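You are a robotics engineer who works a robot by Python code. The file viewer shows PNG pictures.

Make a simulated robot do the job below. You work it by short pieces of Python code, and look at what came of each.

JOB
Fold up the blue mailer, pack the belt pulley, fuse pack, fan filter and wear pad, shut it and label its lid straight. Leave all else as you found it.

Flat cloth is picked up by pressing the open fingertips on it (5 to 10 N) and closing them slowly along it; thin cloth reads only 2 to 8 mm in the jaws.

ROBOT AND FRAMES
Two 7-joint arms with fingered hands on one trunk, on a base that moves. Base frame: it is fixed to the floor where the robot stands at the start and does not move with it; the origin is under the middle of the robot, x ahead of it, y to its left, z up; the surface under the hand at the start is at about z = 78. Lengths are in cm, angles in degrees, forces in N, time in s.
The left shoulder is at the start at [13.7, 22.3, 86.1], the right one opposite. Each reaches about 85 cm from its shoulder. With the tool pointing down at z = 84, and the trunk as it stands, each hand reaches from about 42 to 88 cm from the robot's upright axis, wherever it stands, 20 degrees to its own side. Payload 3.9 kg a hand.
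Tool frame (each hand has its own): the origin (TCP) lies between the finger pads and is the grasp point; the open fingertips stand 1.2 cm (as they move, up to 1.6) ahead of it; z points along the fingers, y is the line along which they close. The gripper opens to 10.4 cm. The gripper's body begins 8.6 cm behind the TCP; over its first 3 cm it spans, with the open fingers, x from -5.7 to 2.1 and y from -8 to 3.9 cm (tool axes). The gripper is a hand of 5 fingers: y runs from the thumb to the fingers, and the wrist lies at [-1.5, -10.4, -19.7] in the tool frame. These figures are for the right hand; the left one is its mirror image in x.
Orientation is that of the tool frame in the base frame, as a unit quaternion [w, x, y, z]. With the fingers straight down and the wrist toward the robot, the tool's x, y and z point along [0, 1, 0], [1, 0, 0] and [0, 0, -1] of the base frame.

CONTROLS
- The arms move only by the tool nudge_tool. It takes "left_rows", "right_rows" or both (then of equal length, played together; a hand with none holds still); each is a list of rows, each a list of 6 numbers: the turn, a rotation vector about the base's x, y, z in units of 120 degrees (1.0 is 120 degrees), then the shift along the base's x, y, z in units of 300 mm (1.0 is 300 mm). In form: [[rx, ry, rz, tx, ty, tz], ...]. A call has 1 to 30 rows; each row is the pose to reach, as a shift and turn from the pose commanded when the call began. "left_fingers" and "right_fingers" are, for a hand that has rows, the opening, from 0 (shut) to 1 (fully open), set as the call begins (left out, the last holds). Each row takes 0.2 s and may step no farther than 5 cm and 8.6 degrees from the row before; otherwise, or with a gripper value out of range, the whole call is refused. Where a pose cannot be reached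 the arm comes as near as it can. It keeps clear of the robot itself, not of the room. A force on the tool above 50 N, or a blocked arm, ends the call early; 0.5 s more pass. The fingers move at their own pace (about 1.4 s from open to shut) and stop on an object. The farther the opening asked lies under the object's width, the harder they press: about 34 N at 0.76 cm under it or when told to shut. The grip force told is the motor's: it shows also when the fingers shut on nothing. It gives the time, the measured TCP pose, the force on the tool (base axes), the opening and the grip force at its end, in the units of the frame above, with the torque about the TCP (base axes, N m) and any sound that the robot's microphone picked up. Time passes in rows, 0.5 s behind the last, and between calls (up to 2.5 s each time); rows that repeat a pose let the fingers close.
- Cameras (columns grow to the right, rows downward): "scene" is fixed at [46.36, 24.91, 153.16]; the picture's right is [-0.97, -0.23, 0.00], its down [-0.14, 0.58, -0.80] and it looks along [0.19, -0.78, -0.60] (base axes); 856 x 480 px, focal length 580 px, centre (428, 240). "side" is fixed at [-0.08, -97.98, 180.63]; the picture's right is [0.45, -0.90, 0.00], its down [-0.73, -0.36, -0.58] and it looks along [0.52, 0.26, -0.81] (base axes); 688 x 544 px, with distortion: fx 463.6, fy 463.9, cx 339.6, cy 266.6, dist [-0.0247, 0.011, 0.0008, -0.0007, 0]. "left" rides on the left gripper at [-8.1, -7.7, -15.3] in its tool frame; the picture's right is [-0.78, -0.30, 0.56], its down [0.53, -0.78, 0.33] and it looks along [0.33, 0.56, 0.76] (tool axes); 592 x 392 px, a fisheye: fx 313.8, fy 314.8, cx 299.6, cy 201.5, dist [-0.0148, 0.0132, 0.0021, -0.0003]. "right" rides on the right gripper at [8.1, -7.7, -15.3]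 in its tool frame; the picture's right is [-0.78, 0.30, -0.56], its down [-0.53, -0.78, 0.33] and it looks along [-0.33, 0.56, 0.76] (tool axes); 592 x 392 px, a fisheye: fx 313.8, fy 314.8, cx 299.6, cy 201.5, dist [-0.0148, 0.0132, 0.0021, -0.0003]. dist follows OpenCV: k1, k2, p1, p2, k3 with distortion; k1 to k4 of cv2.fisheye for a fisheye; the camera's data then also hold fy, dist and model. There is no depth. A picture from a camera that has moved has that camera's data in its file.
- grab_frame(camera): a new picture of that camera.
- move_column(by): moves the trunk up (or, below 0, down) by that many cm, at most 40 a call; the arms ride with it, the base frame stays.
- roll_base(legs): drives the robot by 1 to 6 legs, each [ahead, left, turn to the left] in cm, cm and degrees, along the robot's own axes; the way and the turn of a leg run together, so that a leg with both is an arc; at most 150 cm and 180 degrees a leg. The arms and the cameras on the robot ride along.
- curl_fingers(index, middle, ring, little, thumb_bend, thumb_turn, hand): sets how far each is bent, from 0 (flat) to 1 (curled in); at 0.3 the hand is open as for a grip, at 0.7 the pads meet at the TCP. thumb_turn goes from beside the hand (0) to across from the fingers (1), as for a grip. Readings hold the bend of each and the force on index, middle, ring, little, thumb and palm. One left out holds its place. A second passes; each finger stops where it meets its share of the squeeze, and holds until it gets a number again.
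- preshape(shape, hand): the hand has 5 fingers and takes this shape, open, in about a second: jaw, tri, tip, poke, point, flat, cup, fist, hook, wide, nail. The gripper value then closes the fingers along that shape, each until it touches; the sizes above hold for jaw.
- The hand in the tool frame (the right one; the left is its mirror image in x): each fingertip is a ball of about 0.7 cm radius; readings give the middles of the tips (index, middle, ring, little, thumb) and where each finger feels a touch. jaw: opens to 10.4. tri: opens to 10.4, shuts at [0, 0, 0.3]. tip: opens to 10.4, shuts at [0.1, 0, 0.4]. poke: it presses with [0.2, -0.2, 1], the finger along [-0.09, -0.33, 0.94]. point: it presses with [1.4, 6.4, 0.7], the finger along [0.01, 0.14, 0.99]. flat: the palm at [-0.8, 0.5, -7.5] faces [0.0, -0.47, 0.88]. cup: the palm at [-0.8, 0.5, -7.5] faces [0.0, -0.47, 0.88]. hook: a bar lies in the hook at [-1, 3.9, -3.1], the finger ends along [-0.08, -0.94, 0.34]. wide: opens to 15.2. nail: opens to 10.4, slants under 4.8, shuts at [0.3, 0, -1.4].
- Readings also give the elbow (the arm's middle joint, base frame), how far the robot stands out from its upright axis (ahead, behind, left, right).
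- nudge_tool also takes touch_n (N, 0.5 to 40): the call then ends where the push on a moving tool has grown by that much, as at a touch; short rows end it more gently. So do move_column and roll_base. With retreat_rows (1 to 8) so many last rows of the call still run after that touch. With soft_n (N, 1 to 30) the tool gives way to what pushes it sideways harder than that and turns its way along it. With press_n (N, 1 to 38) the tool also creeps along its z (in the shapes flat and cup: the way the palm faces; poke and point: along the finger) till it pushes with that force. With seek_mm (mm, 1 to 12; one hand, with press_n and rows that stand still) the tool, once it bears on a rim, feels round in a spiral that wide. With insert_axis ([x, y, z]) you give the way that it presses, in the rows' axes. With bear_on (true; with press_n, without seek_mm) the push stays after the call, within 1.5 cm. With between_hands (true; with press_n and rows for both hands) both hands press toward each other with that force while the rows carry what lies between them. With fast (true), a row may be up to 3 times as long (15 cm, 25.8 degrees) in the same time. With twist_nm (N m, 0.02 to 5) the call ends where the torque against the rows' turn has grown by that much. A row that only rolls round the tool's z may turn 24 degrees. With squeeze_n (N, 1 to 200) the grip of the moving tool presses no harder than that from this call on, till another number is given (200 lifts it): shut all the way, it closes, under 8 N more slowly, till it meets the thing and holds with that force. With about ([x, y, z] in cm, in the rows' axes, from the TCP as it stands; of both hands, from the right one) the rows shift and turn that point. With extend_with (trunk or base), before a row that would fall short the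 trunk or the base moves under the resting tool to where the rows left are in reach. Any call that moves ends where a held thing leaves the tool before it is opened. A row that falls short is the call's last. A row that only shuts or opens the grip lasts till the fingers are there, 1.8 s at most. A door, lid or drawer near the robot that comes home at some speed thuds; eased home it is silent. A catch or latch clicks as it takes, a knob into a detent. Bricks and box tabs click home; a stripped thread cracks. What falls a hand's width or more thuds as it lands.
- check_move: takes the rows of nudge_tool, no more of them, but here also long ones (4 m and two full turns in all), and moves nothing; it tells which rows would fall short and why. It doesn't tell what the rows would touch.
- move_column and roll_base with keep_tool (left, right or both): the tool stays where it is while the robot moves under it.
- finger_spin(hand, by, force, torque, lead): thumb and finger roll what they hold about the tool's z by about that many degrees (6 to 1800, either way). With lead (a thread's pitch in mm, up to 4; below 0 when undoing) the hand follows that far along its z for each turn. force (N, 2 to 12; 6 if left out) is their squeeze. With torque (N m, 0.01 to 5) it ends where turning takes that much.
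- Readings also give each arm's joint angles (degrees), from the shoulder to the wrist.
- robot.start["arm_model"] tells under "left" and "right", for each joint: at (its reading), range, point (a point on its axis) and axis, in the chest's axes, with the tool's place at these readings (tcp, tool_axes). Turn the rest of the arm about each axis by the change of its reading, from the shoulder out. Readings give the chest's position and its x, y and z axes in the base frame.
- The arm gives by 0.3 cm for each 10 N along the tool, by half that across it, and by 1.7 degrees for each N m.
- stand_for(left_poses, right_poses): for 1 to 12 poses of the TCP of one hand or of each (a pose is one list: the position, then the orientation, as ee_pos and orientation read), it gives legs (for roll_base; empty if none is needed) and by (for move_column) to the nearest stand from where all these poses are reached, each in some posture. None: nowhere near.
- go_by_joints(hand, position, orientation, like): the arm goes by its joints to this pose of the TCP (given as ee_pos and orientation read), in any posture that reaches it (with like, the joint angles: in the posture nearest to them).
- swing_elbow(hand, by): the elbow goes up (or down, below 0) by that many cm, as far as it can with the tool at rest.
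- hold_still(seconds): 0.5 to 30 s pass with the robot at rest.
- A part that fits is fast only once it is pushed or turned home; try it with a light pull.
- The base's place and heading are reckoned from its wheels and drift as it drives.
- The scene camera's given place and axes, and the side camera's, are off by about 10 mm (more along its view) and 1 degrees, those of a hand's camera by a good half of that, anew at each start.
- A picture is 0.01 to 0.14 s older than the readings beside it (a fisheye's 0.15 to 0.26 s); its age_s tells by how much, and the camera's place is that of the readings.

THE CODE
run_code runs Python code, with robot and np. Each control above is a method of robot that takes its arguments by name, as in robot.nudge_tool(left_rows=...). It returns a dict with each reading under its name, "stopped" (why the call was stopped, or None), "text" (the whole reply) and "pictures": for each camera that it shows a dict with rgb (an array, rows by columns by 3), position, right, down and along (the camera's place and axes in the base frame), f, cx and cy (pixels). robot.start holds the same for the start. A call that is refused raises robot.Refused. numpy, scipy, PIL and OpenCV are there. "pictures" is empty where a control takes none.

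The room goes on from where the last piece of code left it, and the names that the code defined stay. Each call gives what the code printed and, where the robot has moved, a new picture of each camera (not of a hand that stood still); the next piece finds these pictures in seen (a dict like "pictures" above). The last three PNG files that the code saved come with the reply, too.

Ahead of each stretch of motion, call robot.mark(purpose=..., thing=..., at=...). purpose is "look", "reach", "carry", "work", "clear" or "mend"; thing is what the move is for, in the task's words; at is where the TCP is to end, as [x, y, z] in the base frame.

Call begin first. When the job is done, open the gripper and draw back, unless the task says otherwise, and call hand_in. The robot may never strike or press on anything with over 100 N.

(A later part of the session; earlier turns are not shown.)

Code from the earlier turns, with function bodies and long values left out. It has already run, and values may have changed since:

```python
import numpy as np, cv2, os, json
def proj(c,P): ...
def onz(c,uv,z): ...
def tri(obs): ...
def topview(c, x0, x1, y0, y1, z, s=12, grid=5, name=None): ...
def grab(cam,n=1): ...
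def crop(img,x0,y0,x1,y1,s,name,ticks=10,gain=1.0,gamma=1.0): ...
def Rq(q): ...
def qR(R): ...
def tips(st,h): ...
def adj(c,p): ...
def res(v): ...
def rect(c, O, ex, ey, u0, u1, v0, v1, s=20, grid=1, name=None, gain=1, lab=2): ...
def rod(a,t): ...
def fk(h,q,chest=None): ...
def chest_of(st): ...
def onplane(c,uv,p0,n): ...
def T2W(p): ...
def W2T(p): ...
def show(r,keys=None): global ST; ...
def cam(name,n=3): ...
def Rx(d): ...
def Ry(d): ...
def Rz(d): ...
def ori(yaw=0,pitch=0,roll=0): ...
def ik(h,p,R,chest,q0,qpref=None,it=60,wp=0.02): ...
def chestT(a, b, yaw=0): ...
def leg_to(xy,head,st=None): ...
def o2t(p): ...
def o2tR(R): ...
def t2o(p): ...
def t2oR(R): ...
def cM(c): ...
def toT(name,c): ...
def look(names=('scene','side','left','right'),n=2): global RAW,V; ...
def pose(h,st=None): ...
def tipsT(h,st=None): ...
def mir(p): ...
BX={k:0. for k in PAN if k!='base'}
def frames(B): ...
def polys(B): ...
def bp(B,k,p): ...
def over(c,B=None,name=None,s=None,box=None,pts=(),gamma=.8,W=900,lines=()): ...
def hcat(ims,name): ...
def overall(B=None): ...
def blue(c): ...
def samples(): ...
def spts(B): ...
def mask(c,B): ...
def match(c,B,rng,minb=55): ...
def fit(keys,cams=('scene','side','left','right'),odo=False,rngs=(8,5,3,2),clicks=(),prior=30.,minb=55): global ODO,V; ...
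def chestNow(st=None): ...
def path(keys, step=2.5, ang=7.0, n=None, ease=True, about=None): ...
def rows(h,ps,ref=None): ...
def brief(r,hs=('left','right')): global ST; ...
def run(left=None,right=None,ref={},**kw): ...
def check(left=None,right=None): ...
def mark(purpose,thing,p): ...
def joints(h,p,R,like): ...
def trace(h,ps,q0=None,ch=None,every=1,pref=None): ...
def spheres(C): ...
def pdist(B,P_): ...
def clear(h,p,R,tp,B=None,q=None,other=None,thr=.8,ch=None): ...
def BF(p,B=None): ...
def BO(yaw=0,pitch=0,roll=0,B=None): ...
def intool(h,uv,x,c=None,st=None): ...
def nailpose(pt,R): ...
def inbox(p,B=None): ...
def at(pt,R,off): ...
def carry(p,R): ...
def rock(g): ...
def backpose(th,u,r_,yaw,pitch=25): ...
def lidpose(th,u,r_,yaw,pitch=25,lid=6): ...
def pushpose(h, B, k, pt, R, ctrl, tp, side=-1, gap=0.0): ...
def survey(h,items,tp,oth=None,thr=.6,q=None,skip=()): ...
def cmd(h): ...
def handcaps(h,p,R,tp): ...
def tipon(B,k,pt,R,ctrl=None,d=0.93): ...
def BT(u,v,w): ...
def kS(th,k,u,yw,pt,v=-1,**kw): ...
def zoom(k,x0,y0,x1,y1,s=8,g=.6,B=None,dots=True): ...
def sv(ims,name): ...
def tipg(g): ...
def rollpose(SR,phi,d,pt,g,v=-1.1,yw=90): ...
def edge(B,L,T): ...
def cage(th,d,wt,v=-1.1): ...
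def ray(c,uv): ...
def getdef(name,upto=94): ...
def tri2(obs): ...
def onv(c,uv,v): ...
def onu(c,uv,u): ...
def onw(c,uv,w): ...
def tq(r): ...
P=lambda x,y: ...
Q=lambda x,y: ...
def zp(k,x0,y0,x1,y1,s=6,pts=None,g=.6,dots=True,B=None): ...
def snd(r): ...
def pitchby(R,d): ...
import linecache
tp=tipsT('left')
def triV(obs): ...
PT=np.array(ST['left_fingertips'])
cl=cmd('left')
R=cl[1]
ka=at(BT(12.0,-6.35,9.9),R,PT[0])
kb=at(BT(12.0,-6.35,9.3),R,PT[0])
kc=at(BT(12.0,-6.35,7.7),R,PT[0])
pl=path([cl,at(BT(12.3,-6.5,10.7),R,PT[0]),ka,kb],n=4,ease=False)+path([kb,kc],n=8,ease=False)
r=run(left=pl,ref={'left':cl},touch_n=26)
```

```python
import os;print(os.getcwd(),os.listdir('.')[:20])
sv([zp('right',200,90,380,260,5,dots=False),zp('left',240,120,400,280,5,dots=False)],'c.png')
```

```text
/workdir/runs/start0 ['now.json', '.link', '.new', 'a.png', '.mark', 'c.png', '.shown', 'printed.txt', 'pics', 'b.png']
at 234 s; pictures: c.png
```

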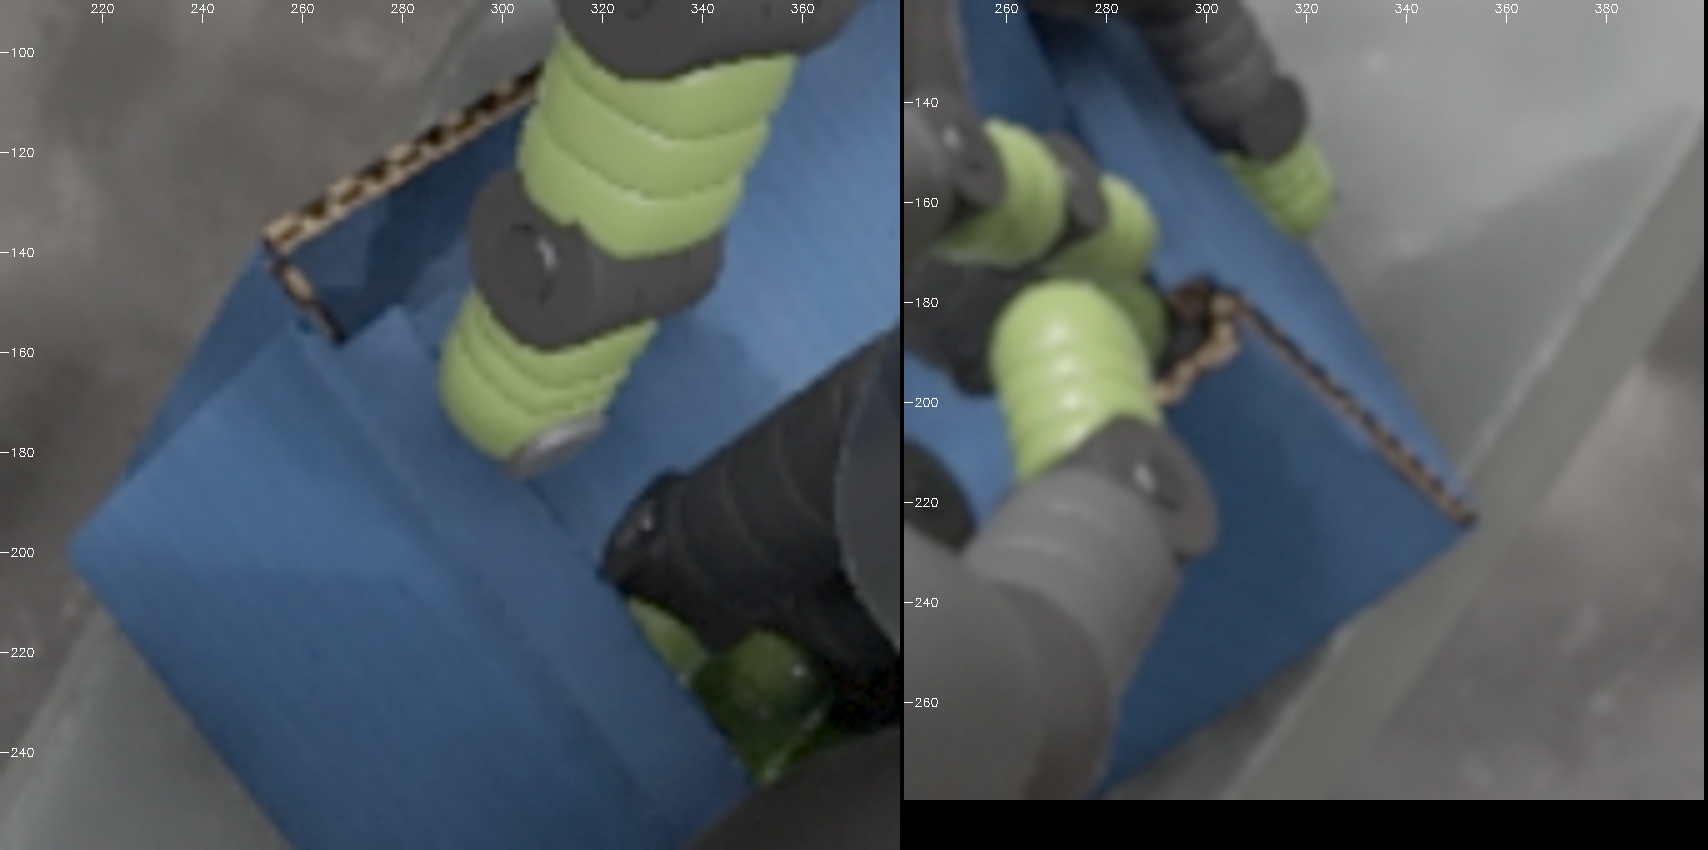

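```python
print(ST['right_bend'], ST['right_finger forces'], ST['time_s'])
mark('work','right inner wall of the blue mailer',pose('right')[0])
r=robot.nudge_tool(right_rows=[[0,0,0,0,0,0]]*4,squeeze_n=6);brief(r);snd(r)
print(r['right_bend'],inbox(tipsT('left'))[0],inbox(tipsT('right')))
look(n=2);sv([zp('right',200,90,380,260,5,dots=False),zp('left',240,120,400,280,5,dots=False)],'d1.png')
```

```text
[0.72, 0.74, 0.76, 0.65, 0.65, 1.0] [7.3, 7.6, 6.5, 0.0, 22.7, 0.0] 233.9
t 235.2 stopped: None | ["right joints allow a turn about the tool's z of: [90.0, -160.0]"]
left p [ 6.31 -4.53  7.87] y [0.47 0.87 0.12] z [ 0.07  0.1  -0.99] F [-1.64 -3.53 19.3 ] open 0.0 ff [19.0, 0.0, 0.0, 0.0, 0.0, 0.1] q [  96.    5. -117.  134.   30.  -83.  114.] elb [-24.   2.  38.]
right p [12.04  5.    2.67] y [-1.   -0.01 -0.1 ] z [ 0.1  0.  -1. ] F [0.7 5.2 4.1] open 0.67 ff [3.9, 10.1, 0.9, 0.0, 11.6, 0.1] q [ 39.  38. -43. 110.  73. -83. -41.] elb [ 41. -15.  16.]
[]
[0.72, 0.74, 0.76, 0.65, 0.65, 1.0] [11.9  -6.64  8.81] [[11.39 -2.4   2.6 ]
 [11.11 -1.11  3.23]
 [11.24  0.79  3.83]
 [ 8.49  1.51  3.71]
 [13.31 -1.47  2.5 ]]
at 235 s; pictures: scene, side, d1.png
```

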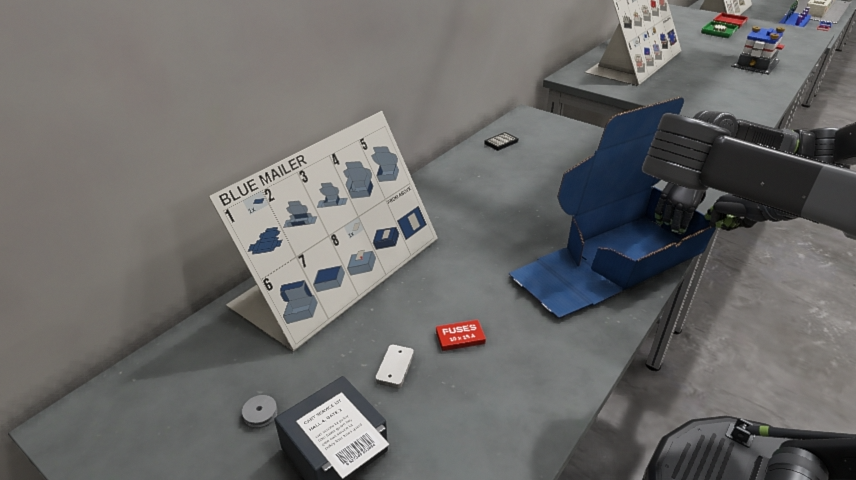

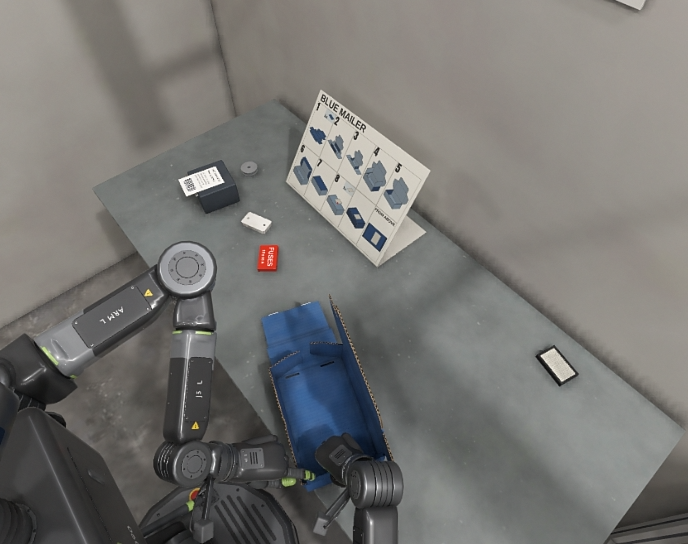

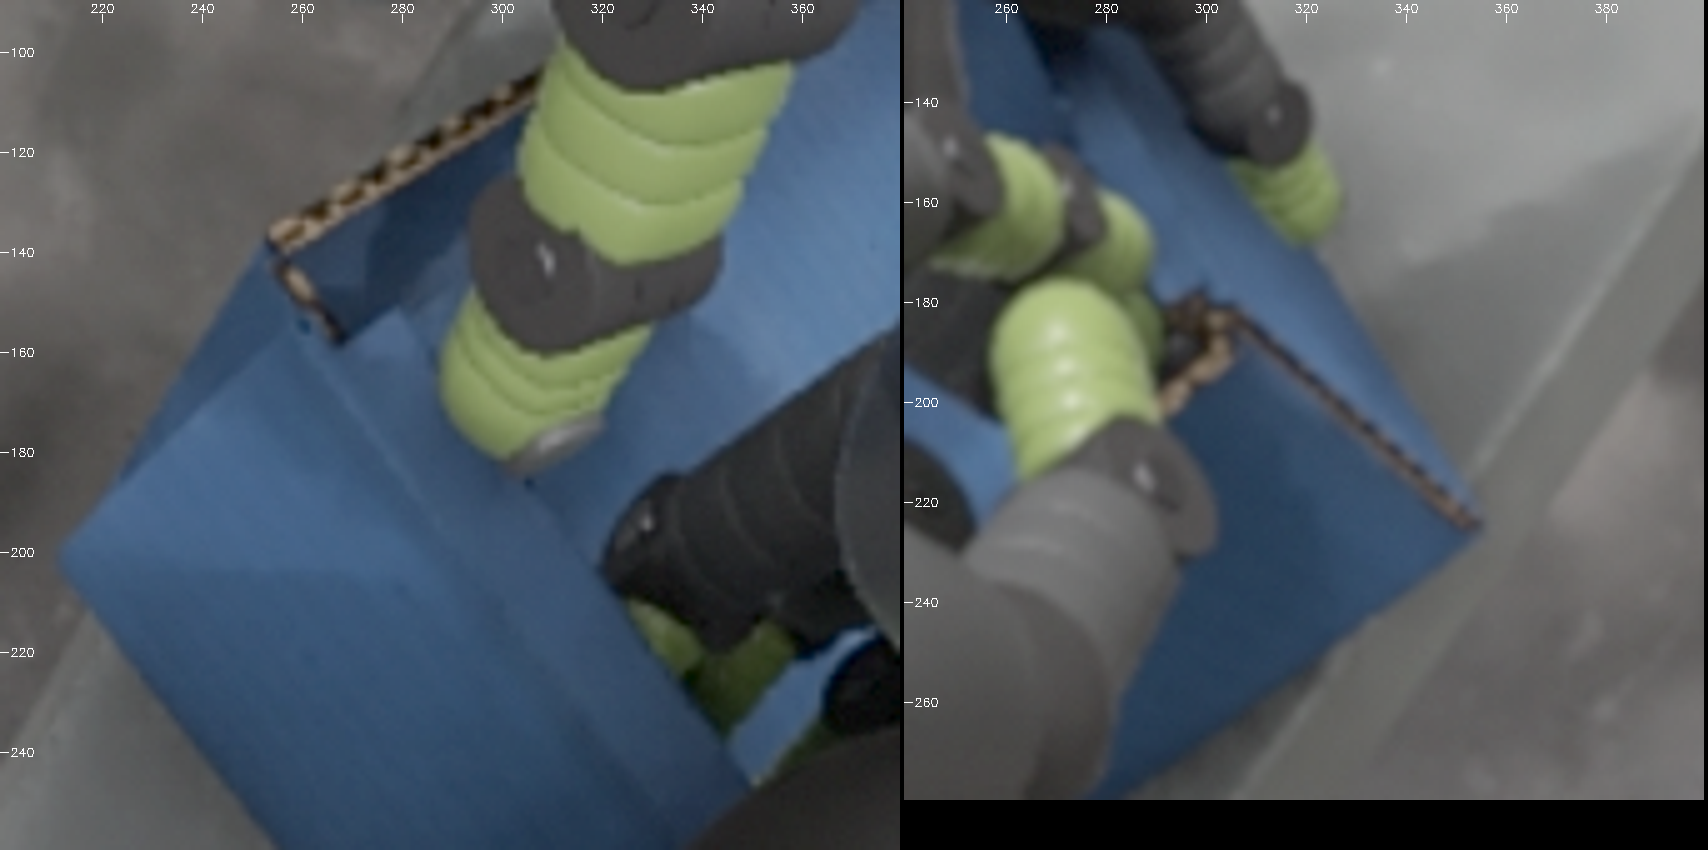

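```python
look(n=8)
fit(['a','b','yaw','F','B','LID','roll','tilt','w'])
sv([zp('left',275,160,335,210,16,dots=False,g=.5),zp('right',240,125,300,175,16,dots=False,g=.5)],'d1.png')
sv([zp('scene',635,175,725,260,12,dots=False,g=.4)],'d2.png')
sv([zp('side',290,435,400,500,12,dots=False,g=.5)],'d3.png')
print(inbox(np.array(V['right']['position'])),inbox(np.array(V['left']['position'])),inbox(np.array(V['scene']['position'])),inbox(np.array(V['side']['position'])))
```

```text
{'a': (1.84, 0.0), 'b': (10.87, 0.0), 'yaw': (-20.87, 0.1), 'F': (85.17, 0.5), 'B': (87.31, 0.6), 'LID': (9.23, 0.7), 'roll': (1.68, 0.2), 'tilt': (-0.0, 0.3), 'w': (0.0, 0.1)} ODO [-0.5  0.   0. ] {'scene': 176, 'side': 253, 'left': 34, 'right': 59} med 0.41
[20.38 -7.3  18.93] [ 16.76 -23.13  21.72] [-90.59 -60.26  76.46] [ 30.6   -7.17 102.23]
at 235 s; pictures: d1.png, d2.png, d3.png
```

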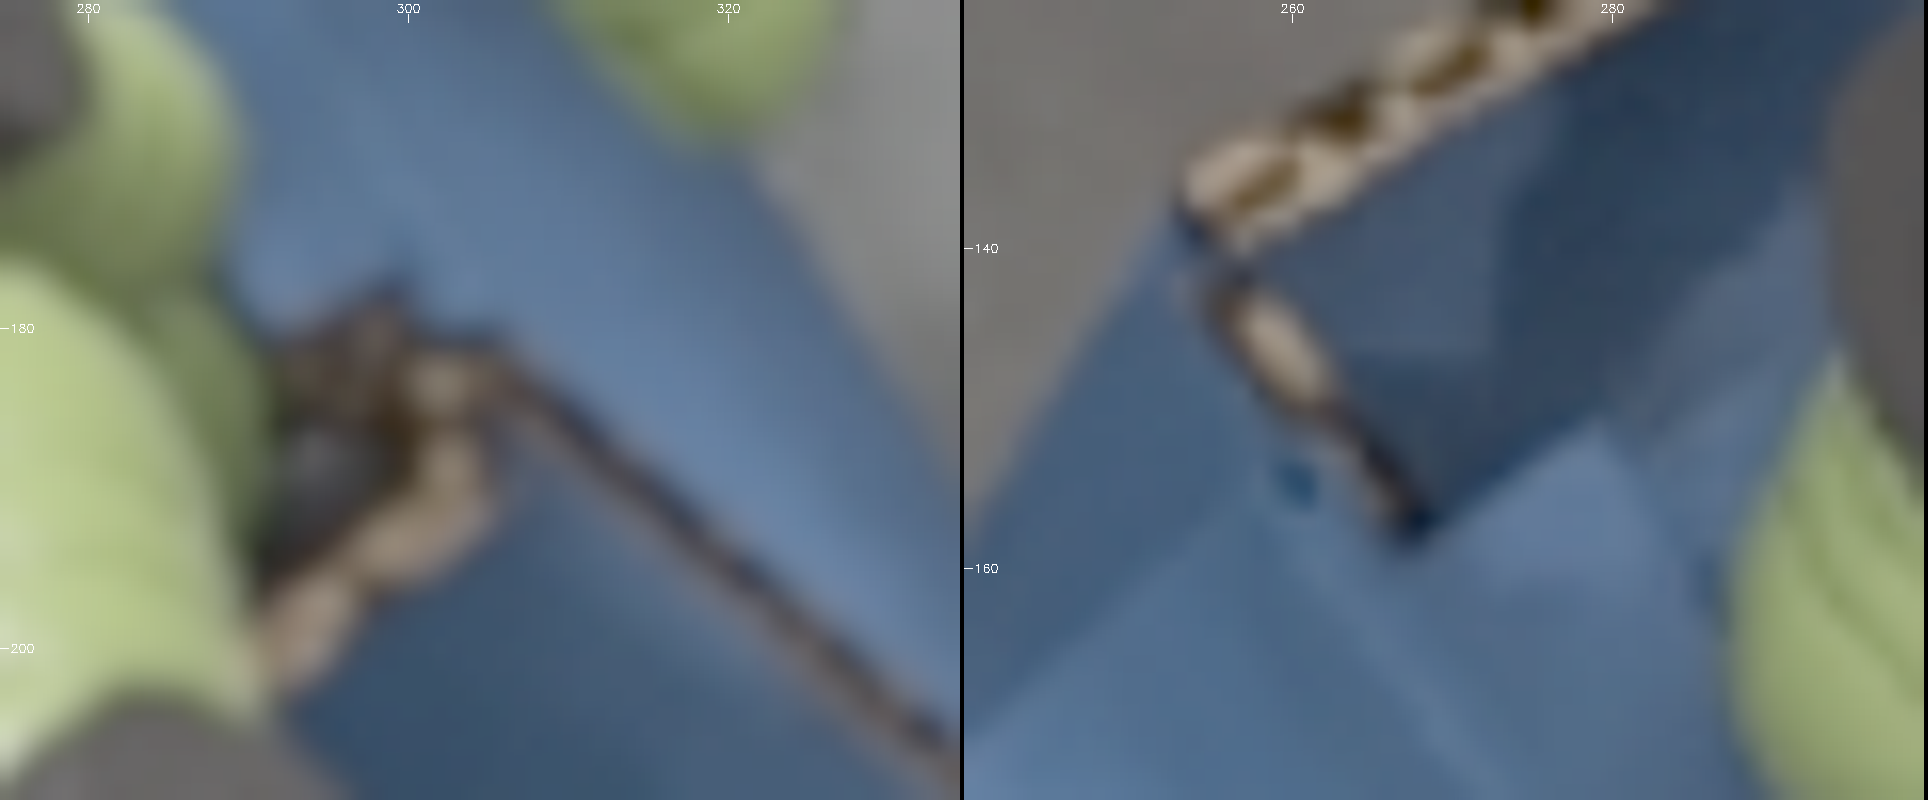

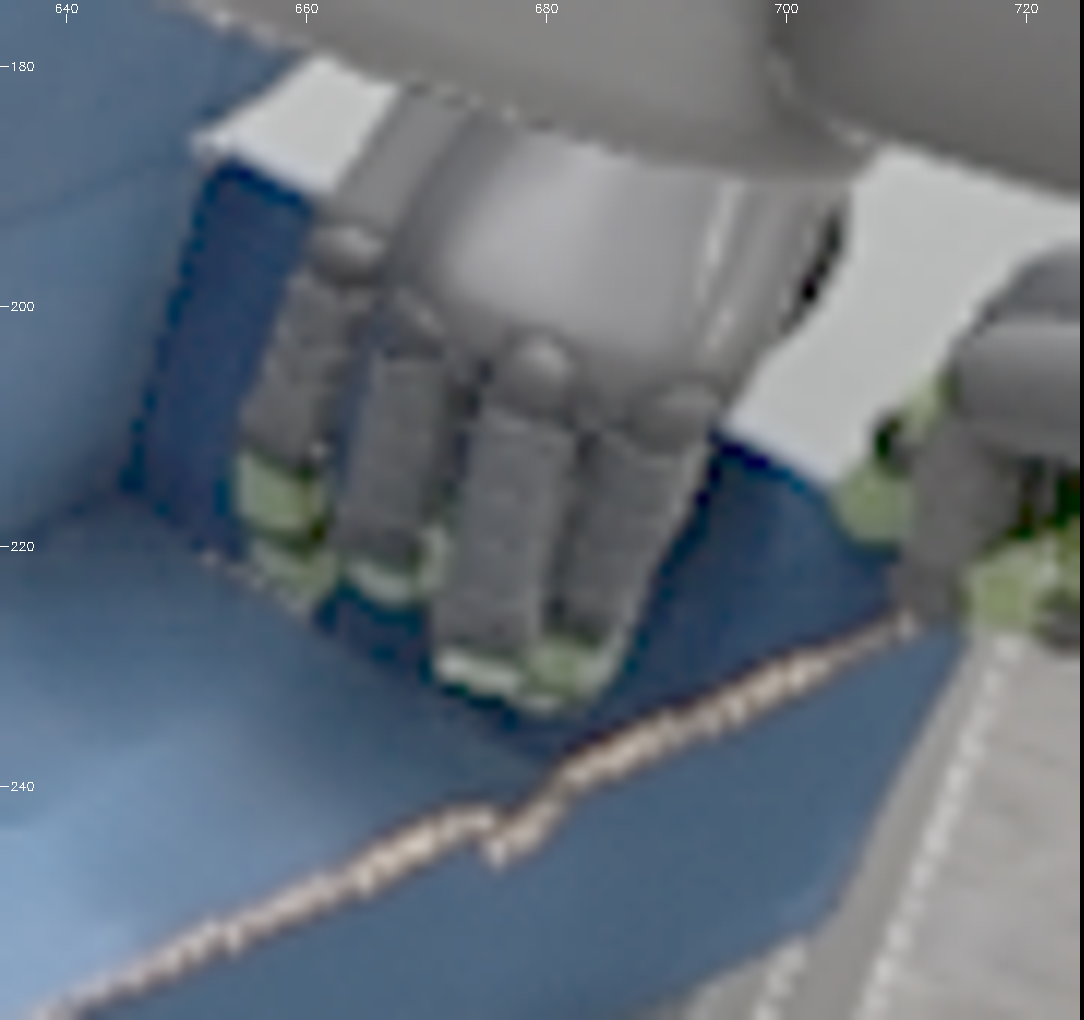

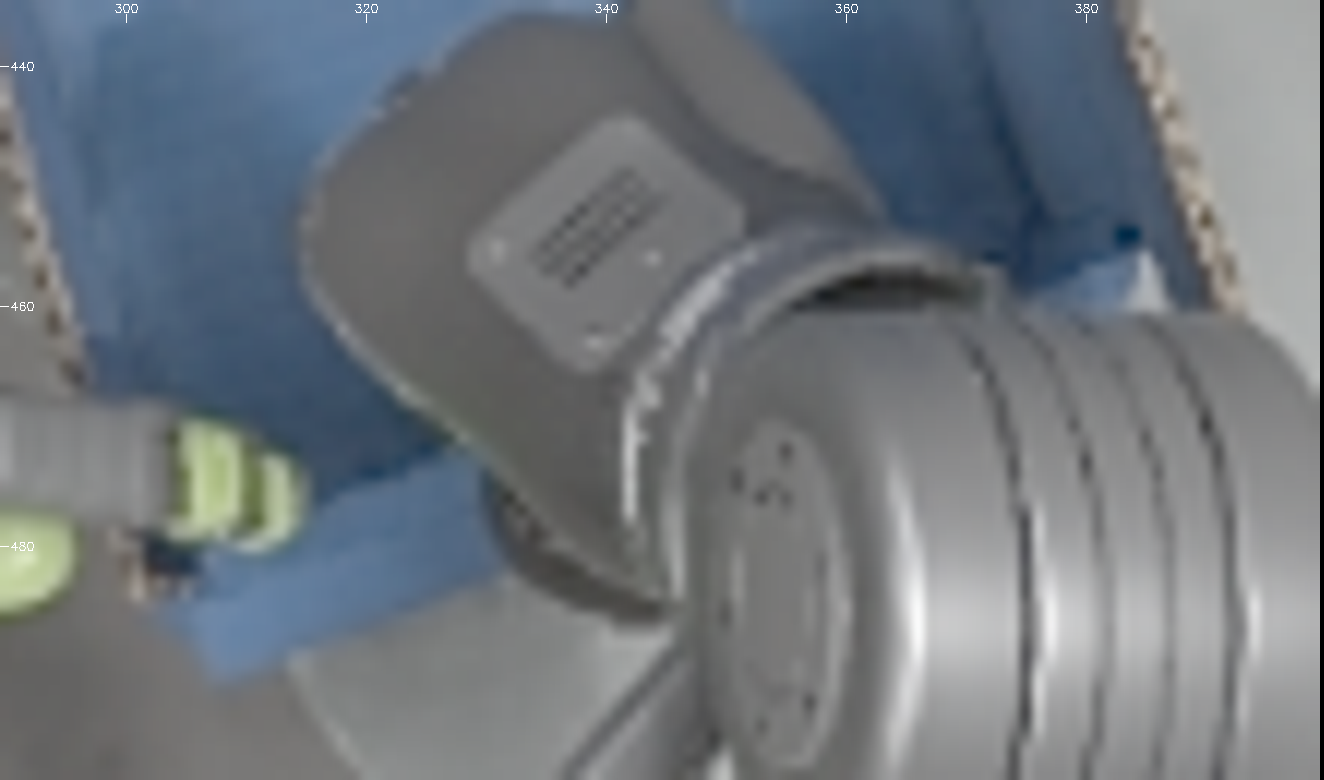

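```python
p,R=pose('left')
for y,z in[(0.7,.4),(2.7,.45),(4.0,.42),(4.4,.42)]: print(y,inbox(p+R@np.array([1.1,y,z])))
print(inbox(bp(BX,'F',(9,-15.8,-.14))),ST['left_bend'])
mark('work','front wall of the blue mailer',p)
r=robot.curl_fingers(hand='left',middle=.42);brief(r);snd(r)
print(r['left_bend'],inbox(tipsT('left')),r.get('left_touch'))
look(n=3);fit(['a','b','yaw','F','B','LID','roll','tilt','w'])
sv([zp('left',240,130,370,240,7,dots=False,g=.5),zp('right',220,100,340,210,7,dots=False,g=.5)],'d1.png')
```

```text
0.7 [  8.68 -11.92   7.54]
2.7 [ 8.93 -9.95  7.73]
4.0 [ 9.1  -8.67  7.91]
4.4 [ 9.15 -8.28  7.96]
[ 9.22 -8.8   7.65] [0.28, 1.0, 1.0, 1.0, 0.99, 0.88]
t 236.6 stopped: None | []
left p [ 6.33 -4.69  7.75] y [0.47 0.87 0.11] z [ 0.06  0.1  -0.99] F [-3.41 -4.73 17.  ] open 2.82 ff [16.8, 0.0, 0.0, 0.1, 0.1, 0.1] q [  96.    5. -117.  134.   30.  -83.  114.] elb [-24.   2.  38.]
right p [12.14  4.86  2.5 ] y [-1.   -0.01 -0.1 ] z [ 0.1  0.  -1. ] F [1.26 2.39 3.2 ] open 0.79 ff [1.8, 3.5, 1.2, 0.0, 6.4, 0.0] q [ 39.  38. -43. 110.  73. -83. -41.] elb [ 41. -14.  15.]
[]
[0.27, 0.78, 1.0, 1.0, 0.99, 0.88] [[ 11.93  -6.75   8.61]
 [  8.77 -12.25  10.07]
 [  7.11 -14.21  13.88]
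 [  5.81 -14.14  14.26]
 [ 11.72 -10.42  10.78]] [[-1.71, 6.93, 0.3], None, None, None, None]
{'a': (1.81, 0.0), 'b': (10.86, 0.0), 'yaw': (-20.92, 0.1), 'F': (85.95, 0.4), 'B': (83.82, 0.6), 'LID': (8.72, 0.7), 'roll': (2.18, 0.2), 'tilt': (-0.14, 0.3), 'w': (0.14, 0.1)} ODO [-0.5  0.   0. ] {'scene': 176, 'side': 208, 'left': 40, 'right': 56} med 0.28
at 237 s; pictures: scene, left, side, d1.png
```

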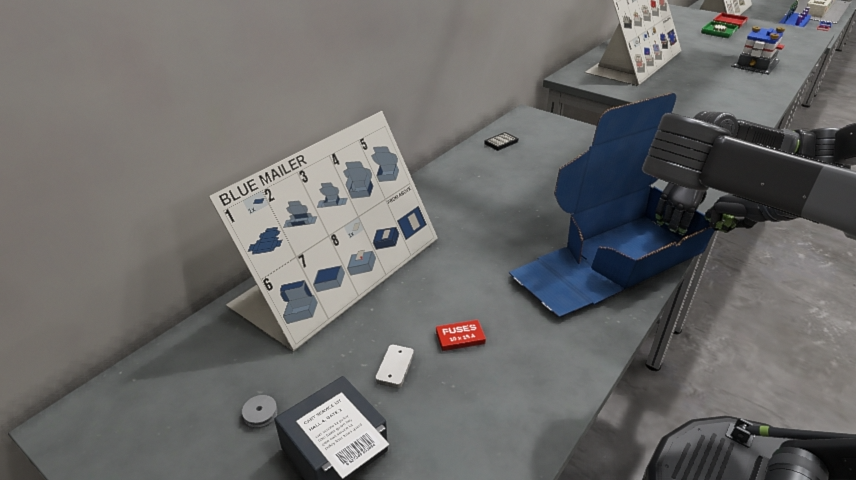

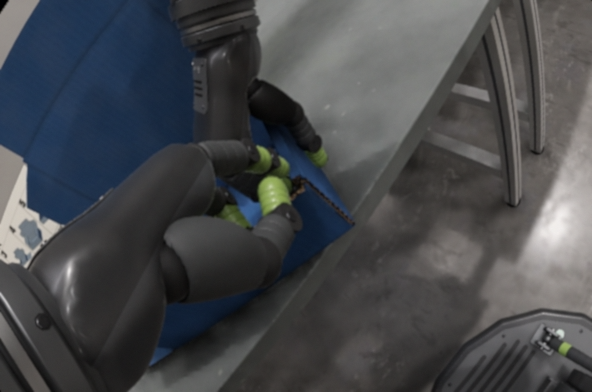

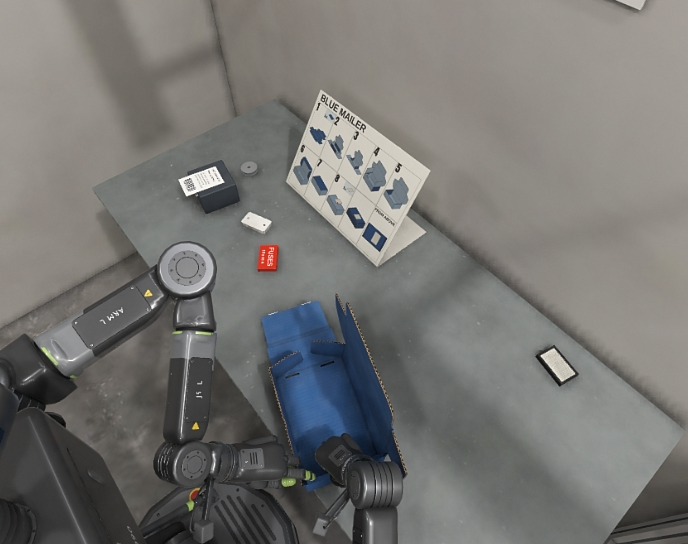

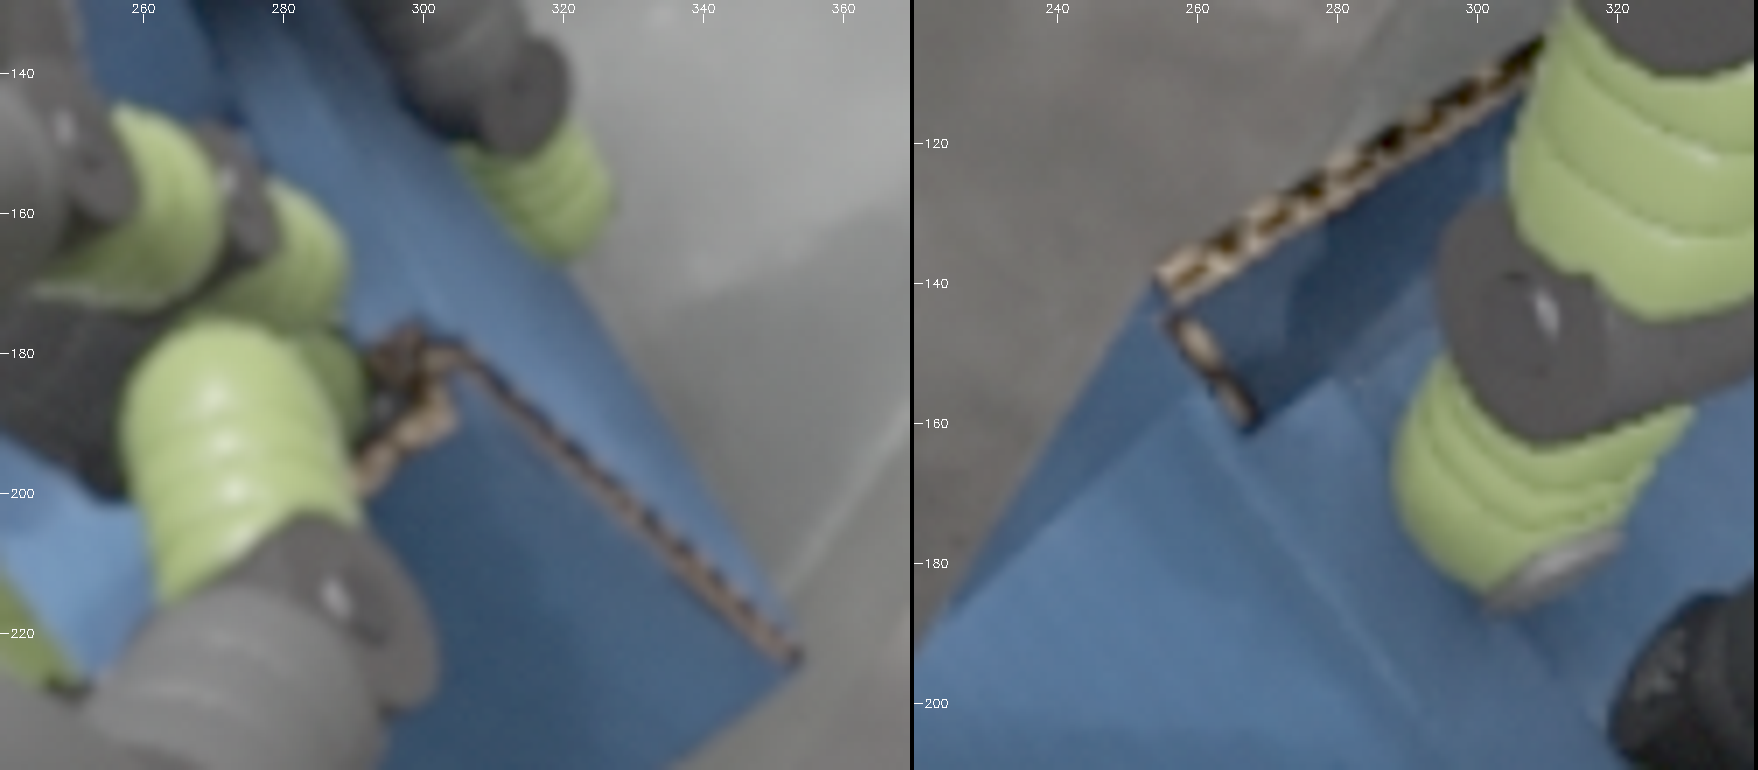

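```python
mark('work','top of the right side wall',pose('left')[0]+[0,0,-.3])
r=robot.nudge_tool(left_rows=[[0,0,0,0,0,0]]*7,press_n=32,insert_axis=[0,0,-1]);brief(r);snd(r)
print(r['left_bend'],inbox(tipsT('left')),r.get('left_touch'))
look(n=3);fit(['a','b','yaw','F','B','LID','roll','tilt','w'])
sv([zp('left',240,130,370,240,7,dots=False,g=.5),zp('right',220,100,340,210,7,dots=False,g=.5)],'d1.png')
```

```text
t 238.5 stopped: None | ["left joints allow a turn about the tool's z of: [150.0, -70.0]", 'heard: click, click']
left p [ 6.28 -4.84  6.93] y [0.46 0.88 0.14] z [ 0.08  0.12 -0.99] F [-8.9  -9.17 25.7 ] open 3.25 ff [18.0, 10.7, 0.0, 0.1, 0.1, 0.0] q [  95.    5. -118.  134.   27.  -85.  116.] elb [-23.   3.  36.]
right p [12.1   4.73  2.54] y [-1.  -0.  -0.1] z [ 0.1  0.  -1. ] F [2.1  5.48 1.3 ] open 0.85 ff [1.6, 2.8, 1.9, 0.0, 6.4, 0.0] q [ 39.  38. -43. 109.  73. -83. -41.] elb [ 41. -14.  15.]
['heard: click, click']
[0.21, 0.5, 1.0, 1.0, 0.99, 0.88] [[ 12.03  -6.15   8.4 ]
 [  9.34  -9.49   7.43]
 [  7.13 -14.52  13.02]
 [  5.83 -14.46  13.39]
 [ 11.72 -10.61  10.03]] [[-1.73, 7.65, -0.08], [0.93, 5.12, -0.35], None, None, None]
{'a': (1.91, 0.0), 'b': (10.92, 0.0), 'yaw': (-21.02, 0.1), 'F': (91.11, 0.5), 'B': (84.86, 0.7), 'LID': (7.82, 0.8), 'roll': (1.98, 0.2), 'tilt': (-0.19, 0.3), 'w': (0.08, 0.1)} ODO [-0.5  0.   0. ] {'scene': 162, 'side': 270, 'left': 37, 'right': 96} med 0.53
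at 239 s; pictures: scene, left, side, d1.png
```

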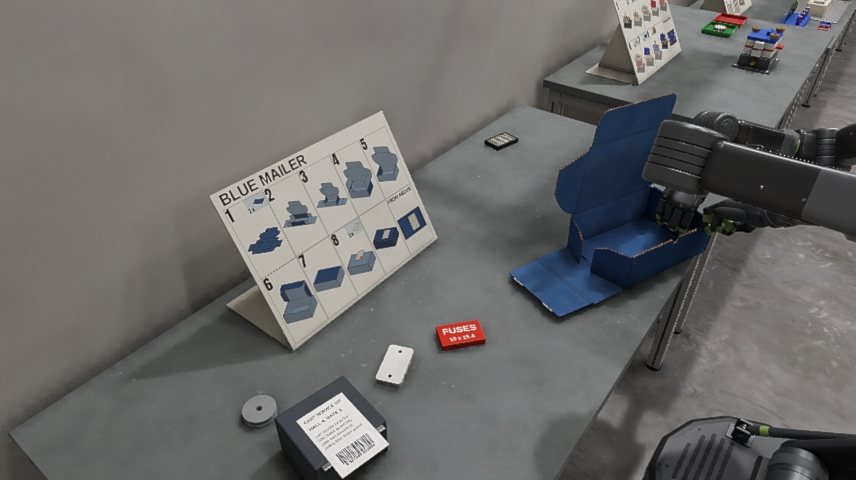

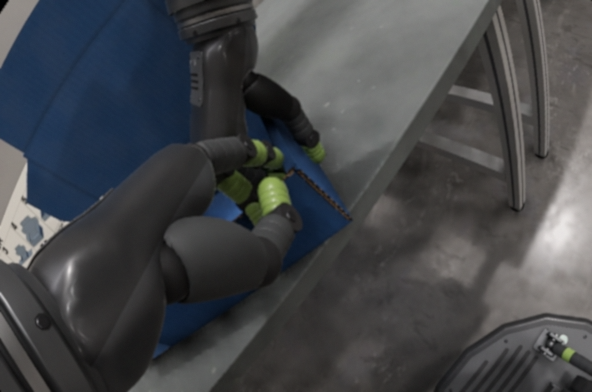

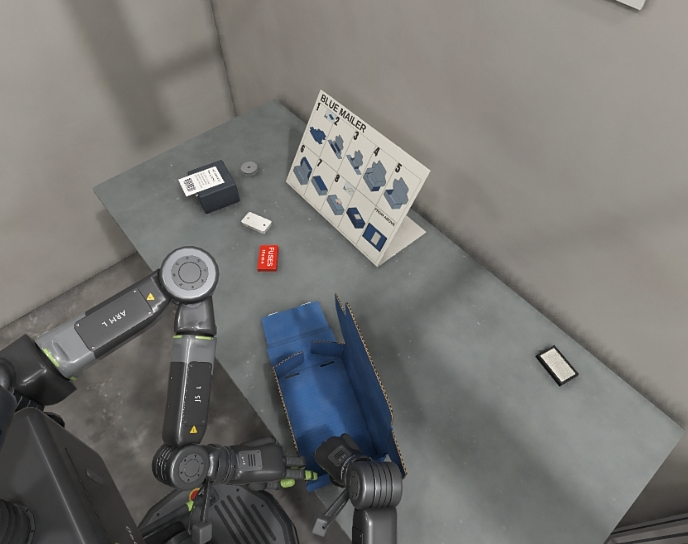

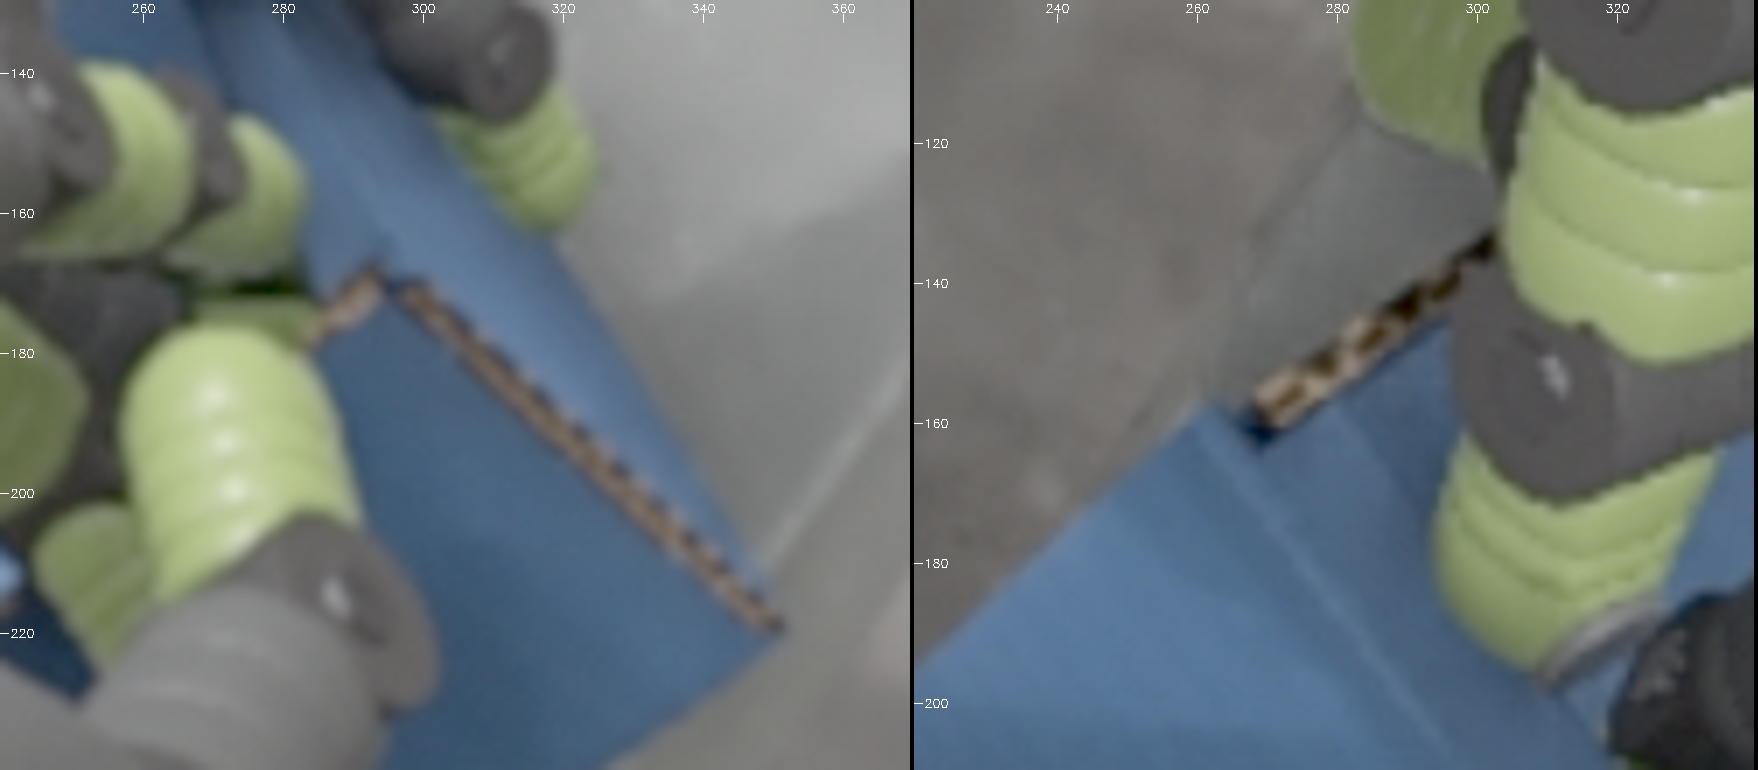

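```python
BX.update(TR=90,IR=90,SR=90,EFL=72,EBL=64)
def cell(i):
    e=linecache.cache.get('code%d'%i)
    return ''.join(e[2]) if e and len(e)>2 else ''
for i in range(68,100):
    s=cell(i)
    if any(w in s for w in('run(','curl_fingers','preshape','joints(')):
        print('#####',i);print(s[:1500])
```

```text
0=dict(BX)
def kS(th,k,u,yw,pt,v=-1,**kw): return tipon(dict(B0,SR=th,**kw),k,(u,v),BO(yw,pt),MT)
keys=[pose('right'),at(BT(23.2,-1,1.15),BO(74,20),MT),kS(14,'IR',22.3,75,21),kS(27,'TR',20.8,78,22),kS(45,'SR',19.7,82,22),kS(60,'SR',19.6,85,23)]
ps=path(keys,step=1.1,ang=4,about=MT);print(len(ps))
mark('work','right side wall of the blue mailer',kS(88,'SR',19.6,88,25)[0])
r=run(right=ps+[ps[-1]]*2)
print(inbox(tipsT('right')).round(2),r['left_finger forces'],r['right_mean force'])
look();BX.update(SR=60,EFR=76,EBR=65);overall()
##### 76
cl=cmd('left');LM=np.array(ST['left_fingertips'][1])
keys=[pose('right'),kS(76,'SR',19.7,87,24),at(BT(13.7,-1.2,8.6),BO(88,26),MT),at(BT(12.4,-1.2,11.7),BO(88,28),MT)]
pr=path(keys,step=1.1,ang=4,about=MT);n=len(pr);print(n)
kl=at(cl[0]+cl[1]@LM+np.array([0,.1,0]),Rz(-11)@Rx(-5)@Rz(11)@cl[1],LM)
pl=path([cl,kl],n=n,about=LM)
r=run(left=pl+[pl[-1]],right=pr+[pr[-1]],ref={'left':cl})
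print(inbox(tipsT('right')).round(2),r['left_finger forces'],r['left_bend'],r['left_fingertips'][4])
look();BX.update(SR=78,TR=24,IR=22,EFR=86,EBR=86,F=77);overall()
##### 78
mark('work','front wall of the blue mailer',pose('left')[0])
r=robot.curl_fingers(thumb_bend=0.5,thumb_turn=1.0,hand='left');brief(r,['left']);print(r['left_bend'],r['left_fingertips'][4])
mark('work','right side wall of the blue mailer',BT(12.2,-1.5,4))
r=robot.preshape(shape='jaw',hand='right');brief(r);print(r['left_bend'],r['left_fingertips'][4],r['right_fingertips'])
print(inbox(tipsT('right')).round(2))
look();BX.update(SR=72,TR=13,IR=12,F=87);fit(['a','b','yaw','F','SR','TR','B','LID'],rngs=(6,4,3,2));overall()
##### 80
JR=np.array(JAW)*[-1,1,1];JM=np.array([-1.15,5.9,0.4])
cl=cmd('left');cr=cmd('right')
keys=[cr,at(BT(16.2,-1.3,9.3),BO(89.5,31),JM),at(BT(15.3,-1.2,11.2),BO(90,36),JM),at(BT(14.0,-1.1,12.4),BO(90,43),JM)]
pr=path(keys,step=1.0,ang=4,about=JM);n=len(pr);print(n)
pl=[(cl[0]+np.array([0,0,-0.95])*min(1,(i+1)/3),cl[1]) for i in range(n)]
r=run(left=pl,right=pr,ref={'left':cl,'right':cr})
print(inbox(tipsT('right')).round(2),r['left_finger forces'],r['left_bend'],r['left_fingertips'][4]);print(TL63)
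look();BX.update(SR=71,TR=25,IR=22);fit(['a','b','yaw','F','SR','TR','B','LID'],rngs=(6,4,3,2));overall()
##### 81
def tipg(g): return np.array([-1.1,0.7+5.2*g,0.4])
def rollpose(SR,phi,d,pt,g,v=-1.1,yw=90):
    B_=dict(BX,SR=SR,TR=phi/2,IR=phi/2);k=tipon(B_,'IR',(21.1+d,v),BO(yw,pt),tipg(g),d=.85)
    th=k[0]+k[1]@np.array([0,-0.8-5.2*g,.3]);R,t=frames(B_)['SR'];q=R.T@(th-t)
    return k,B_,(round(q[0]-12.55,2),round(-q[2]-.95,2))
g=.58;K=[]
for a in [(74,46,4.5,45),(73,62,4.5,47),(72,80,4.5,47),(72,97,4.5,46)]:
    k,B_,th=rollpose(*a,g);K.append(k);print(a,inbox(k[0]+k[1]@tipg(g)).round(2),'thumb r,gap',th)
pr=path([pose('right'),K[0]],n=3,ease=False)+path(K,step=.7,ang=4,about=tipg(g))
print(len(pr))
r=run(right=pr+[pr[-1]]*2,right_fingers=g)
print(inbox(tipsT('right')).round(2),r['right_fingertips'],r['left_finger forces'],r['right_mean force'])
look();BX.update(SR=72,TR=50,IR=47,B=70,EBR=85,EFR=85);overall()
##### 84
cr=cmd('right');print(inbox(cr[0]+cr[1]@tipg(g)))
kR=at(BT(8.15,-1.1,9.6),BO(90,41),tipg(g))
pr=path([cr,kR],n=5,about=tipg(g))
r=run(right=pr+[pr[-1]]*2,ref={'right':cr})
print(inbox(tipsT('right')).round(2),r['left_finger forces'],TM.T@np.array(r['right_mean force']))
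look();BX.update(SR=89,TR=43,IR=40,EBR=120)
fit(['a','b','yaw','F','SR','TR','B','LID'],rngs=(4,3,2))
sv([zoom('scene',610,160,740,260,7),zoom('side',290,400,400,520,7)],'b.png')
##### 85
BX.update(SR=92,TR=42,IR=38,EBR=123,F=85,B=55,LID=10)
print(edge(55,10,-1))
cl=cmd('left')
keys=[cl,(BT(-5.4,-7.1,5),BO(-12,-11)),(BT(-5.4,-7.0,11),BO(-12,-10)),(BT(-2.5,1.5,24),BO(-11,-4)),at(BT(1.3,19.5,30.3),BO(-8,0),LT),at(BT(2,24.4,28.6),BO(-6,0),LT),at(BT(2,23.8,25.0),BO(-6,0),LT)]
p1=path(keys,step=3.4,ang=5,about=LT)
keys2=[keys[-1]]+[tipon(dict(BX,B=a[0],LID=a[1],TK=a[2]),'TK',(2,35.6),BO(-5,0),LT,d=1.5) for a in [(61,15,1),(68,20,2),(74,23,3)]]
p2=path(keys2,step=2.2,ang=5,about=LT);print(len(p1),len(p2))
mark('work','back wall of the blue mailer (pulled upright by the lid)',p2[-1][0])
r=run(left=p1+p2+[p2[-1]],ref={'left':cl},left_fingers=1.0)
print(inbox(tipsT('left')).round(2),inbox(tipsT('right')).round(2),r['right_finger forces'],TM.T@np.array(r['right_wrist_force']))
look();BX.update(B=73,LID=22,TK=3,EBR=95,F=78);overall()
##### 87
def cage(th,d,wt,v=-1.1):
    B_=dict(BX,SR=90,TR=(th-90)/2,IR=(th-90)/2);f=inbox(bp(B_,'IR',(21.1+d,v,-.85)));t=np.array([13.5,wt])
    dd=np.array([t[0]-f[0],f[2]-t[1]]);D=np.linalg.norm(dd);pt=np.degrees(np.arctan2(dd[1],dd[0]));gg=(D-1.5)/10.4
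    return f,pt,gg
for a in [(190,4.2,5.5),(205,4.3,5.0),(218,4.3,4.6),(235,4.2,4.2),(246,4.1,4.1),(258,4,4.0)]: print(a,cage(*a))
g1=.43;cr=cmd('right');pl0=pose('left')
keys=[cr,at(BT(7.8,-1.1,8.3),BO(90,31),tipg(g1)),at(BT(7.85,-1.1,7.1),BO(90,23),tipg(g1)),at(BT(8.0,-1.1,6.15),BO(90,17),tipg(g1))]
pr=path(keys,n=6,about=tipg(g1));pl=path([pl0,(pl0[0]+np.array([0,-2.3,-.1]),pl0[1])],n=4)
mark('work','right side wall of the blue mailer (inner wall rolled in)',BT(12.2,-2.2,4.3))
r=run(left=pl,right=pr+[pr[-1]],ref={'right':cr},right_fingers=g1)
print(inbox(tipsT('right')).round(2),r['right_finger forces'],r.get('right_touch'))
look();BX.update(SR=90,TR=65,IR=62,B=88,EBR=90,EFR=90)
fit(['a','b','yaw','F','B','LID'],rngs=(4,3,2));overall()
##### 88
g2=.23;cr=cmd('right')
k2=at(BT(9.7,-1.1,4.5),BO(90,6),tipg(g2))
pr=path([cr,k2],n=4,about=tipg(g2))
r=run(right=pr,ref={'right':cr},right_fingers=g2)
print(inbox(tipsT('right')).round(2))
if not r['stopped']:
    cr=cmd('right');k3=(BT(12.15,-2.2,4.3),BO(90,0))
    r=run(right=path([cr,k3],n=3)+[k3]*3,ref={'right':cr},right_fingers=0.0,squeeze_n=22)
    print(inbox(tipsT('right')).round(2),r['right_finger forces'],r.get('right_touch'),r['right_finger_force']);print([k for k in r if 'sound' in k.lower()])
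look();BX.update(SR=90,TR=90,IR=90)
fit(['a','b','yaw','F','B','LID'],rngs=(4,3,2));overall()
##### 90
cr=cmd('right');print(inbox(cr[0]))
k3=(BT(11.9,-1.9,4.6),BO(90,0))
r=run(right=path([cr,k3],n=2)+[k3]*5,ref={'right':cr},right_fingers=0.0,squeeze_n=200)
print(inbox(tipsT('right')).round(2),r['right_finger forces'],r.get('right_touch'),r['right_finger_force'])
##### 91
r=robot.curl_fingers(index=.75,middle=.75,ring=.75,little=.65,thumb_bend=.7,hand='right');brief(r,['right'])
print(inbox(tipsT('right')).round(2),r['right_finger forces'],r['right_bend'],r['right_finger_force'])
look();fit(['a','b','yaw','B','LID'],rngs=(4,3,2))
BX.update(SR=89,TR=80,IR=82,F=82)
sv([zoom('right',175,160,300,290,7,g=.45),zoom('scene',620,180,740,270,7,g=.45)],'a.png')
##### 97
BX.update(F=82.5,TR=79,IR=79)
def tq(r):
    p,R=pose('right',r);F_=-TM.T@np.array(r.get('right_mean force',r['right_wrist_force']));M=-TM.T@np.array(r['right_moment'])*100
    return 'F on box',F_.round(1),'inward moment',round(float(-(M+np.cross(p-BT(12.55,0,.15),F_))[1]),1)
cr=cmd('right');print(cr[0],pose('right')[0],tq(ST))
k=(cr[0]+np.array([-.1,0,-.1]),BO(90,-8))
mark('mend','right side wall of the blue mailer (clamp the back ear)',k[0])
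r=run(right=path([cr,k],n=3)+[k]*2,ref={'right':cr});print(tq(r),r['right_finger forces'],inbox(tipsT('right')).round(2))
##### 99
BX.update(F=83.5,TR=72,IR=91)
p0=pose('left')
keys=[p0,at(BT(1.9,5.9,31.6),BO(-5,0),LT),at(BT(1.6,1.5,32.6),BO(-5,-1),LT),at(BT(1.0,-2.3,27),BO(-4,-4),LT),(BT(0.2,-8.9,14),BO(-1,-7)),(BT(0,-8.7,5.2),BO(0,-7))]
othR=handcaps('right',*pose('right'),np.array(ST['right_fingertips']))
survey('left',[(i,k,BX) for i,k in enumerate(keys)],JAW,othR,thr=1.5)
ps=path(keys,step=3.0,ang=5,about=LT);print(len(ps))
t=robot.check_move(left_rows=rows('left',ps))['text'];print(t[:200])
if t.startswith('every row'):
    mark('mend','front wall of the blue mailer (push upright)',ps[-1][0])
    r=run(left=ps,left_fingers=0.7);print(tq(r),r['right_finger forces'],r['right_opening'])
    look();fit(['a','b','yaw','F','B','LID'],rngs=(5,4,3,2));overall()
at 239 s; pictures: none, as the robot has not moved
```

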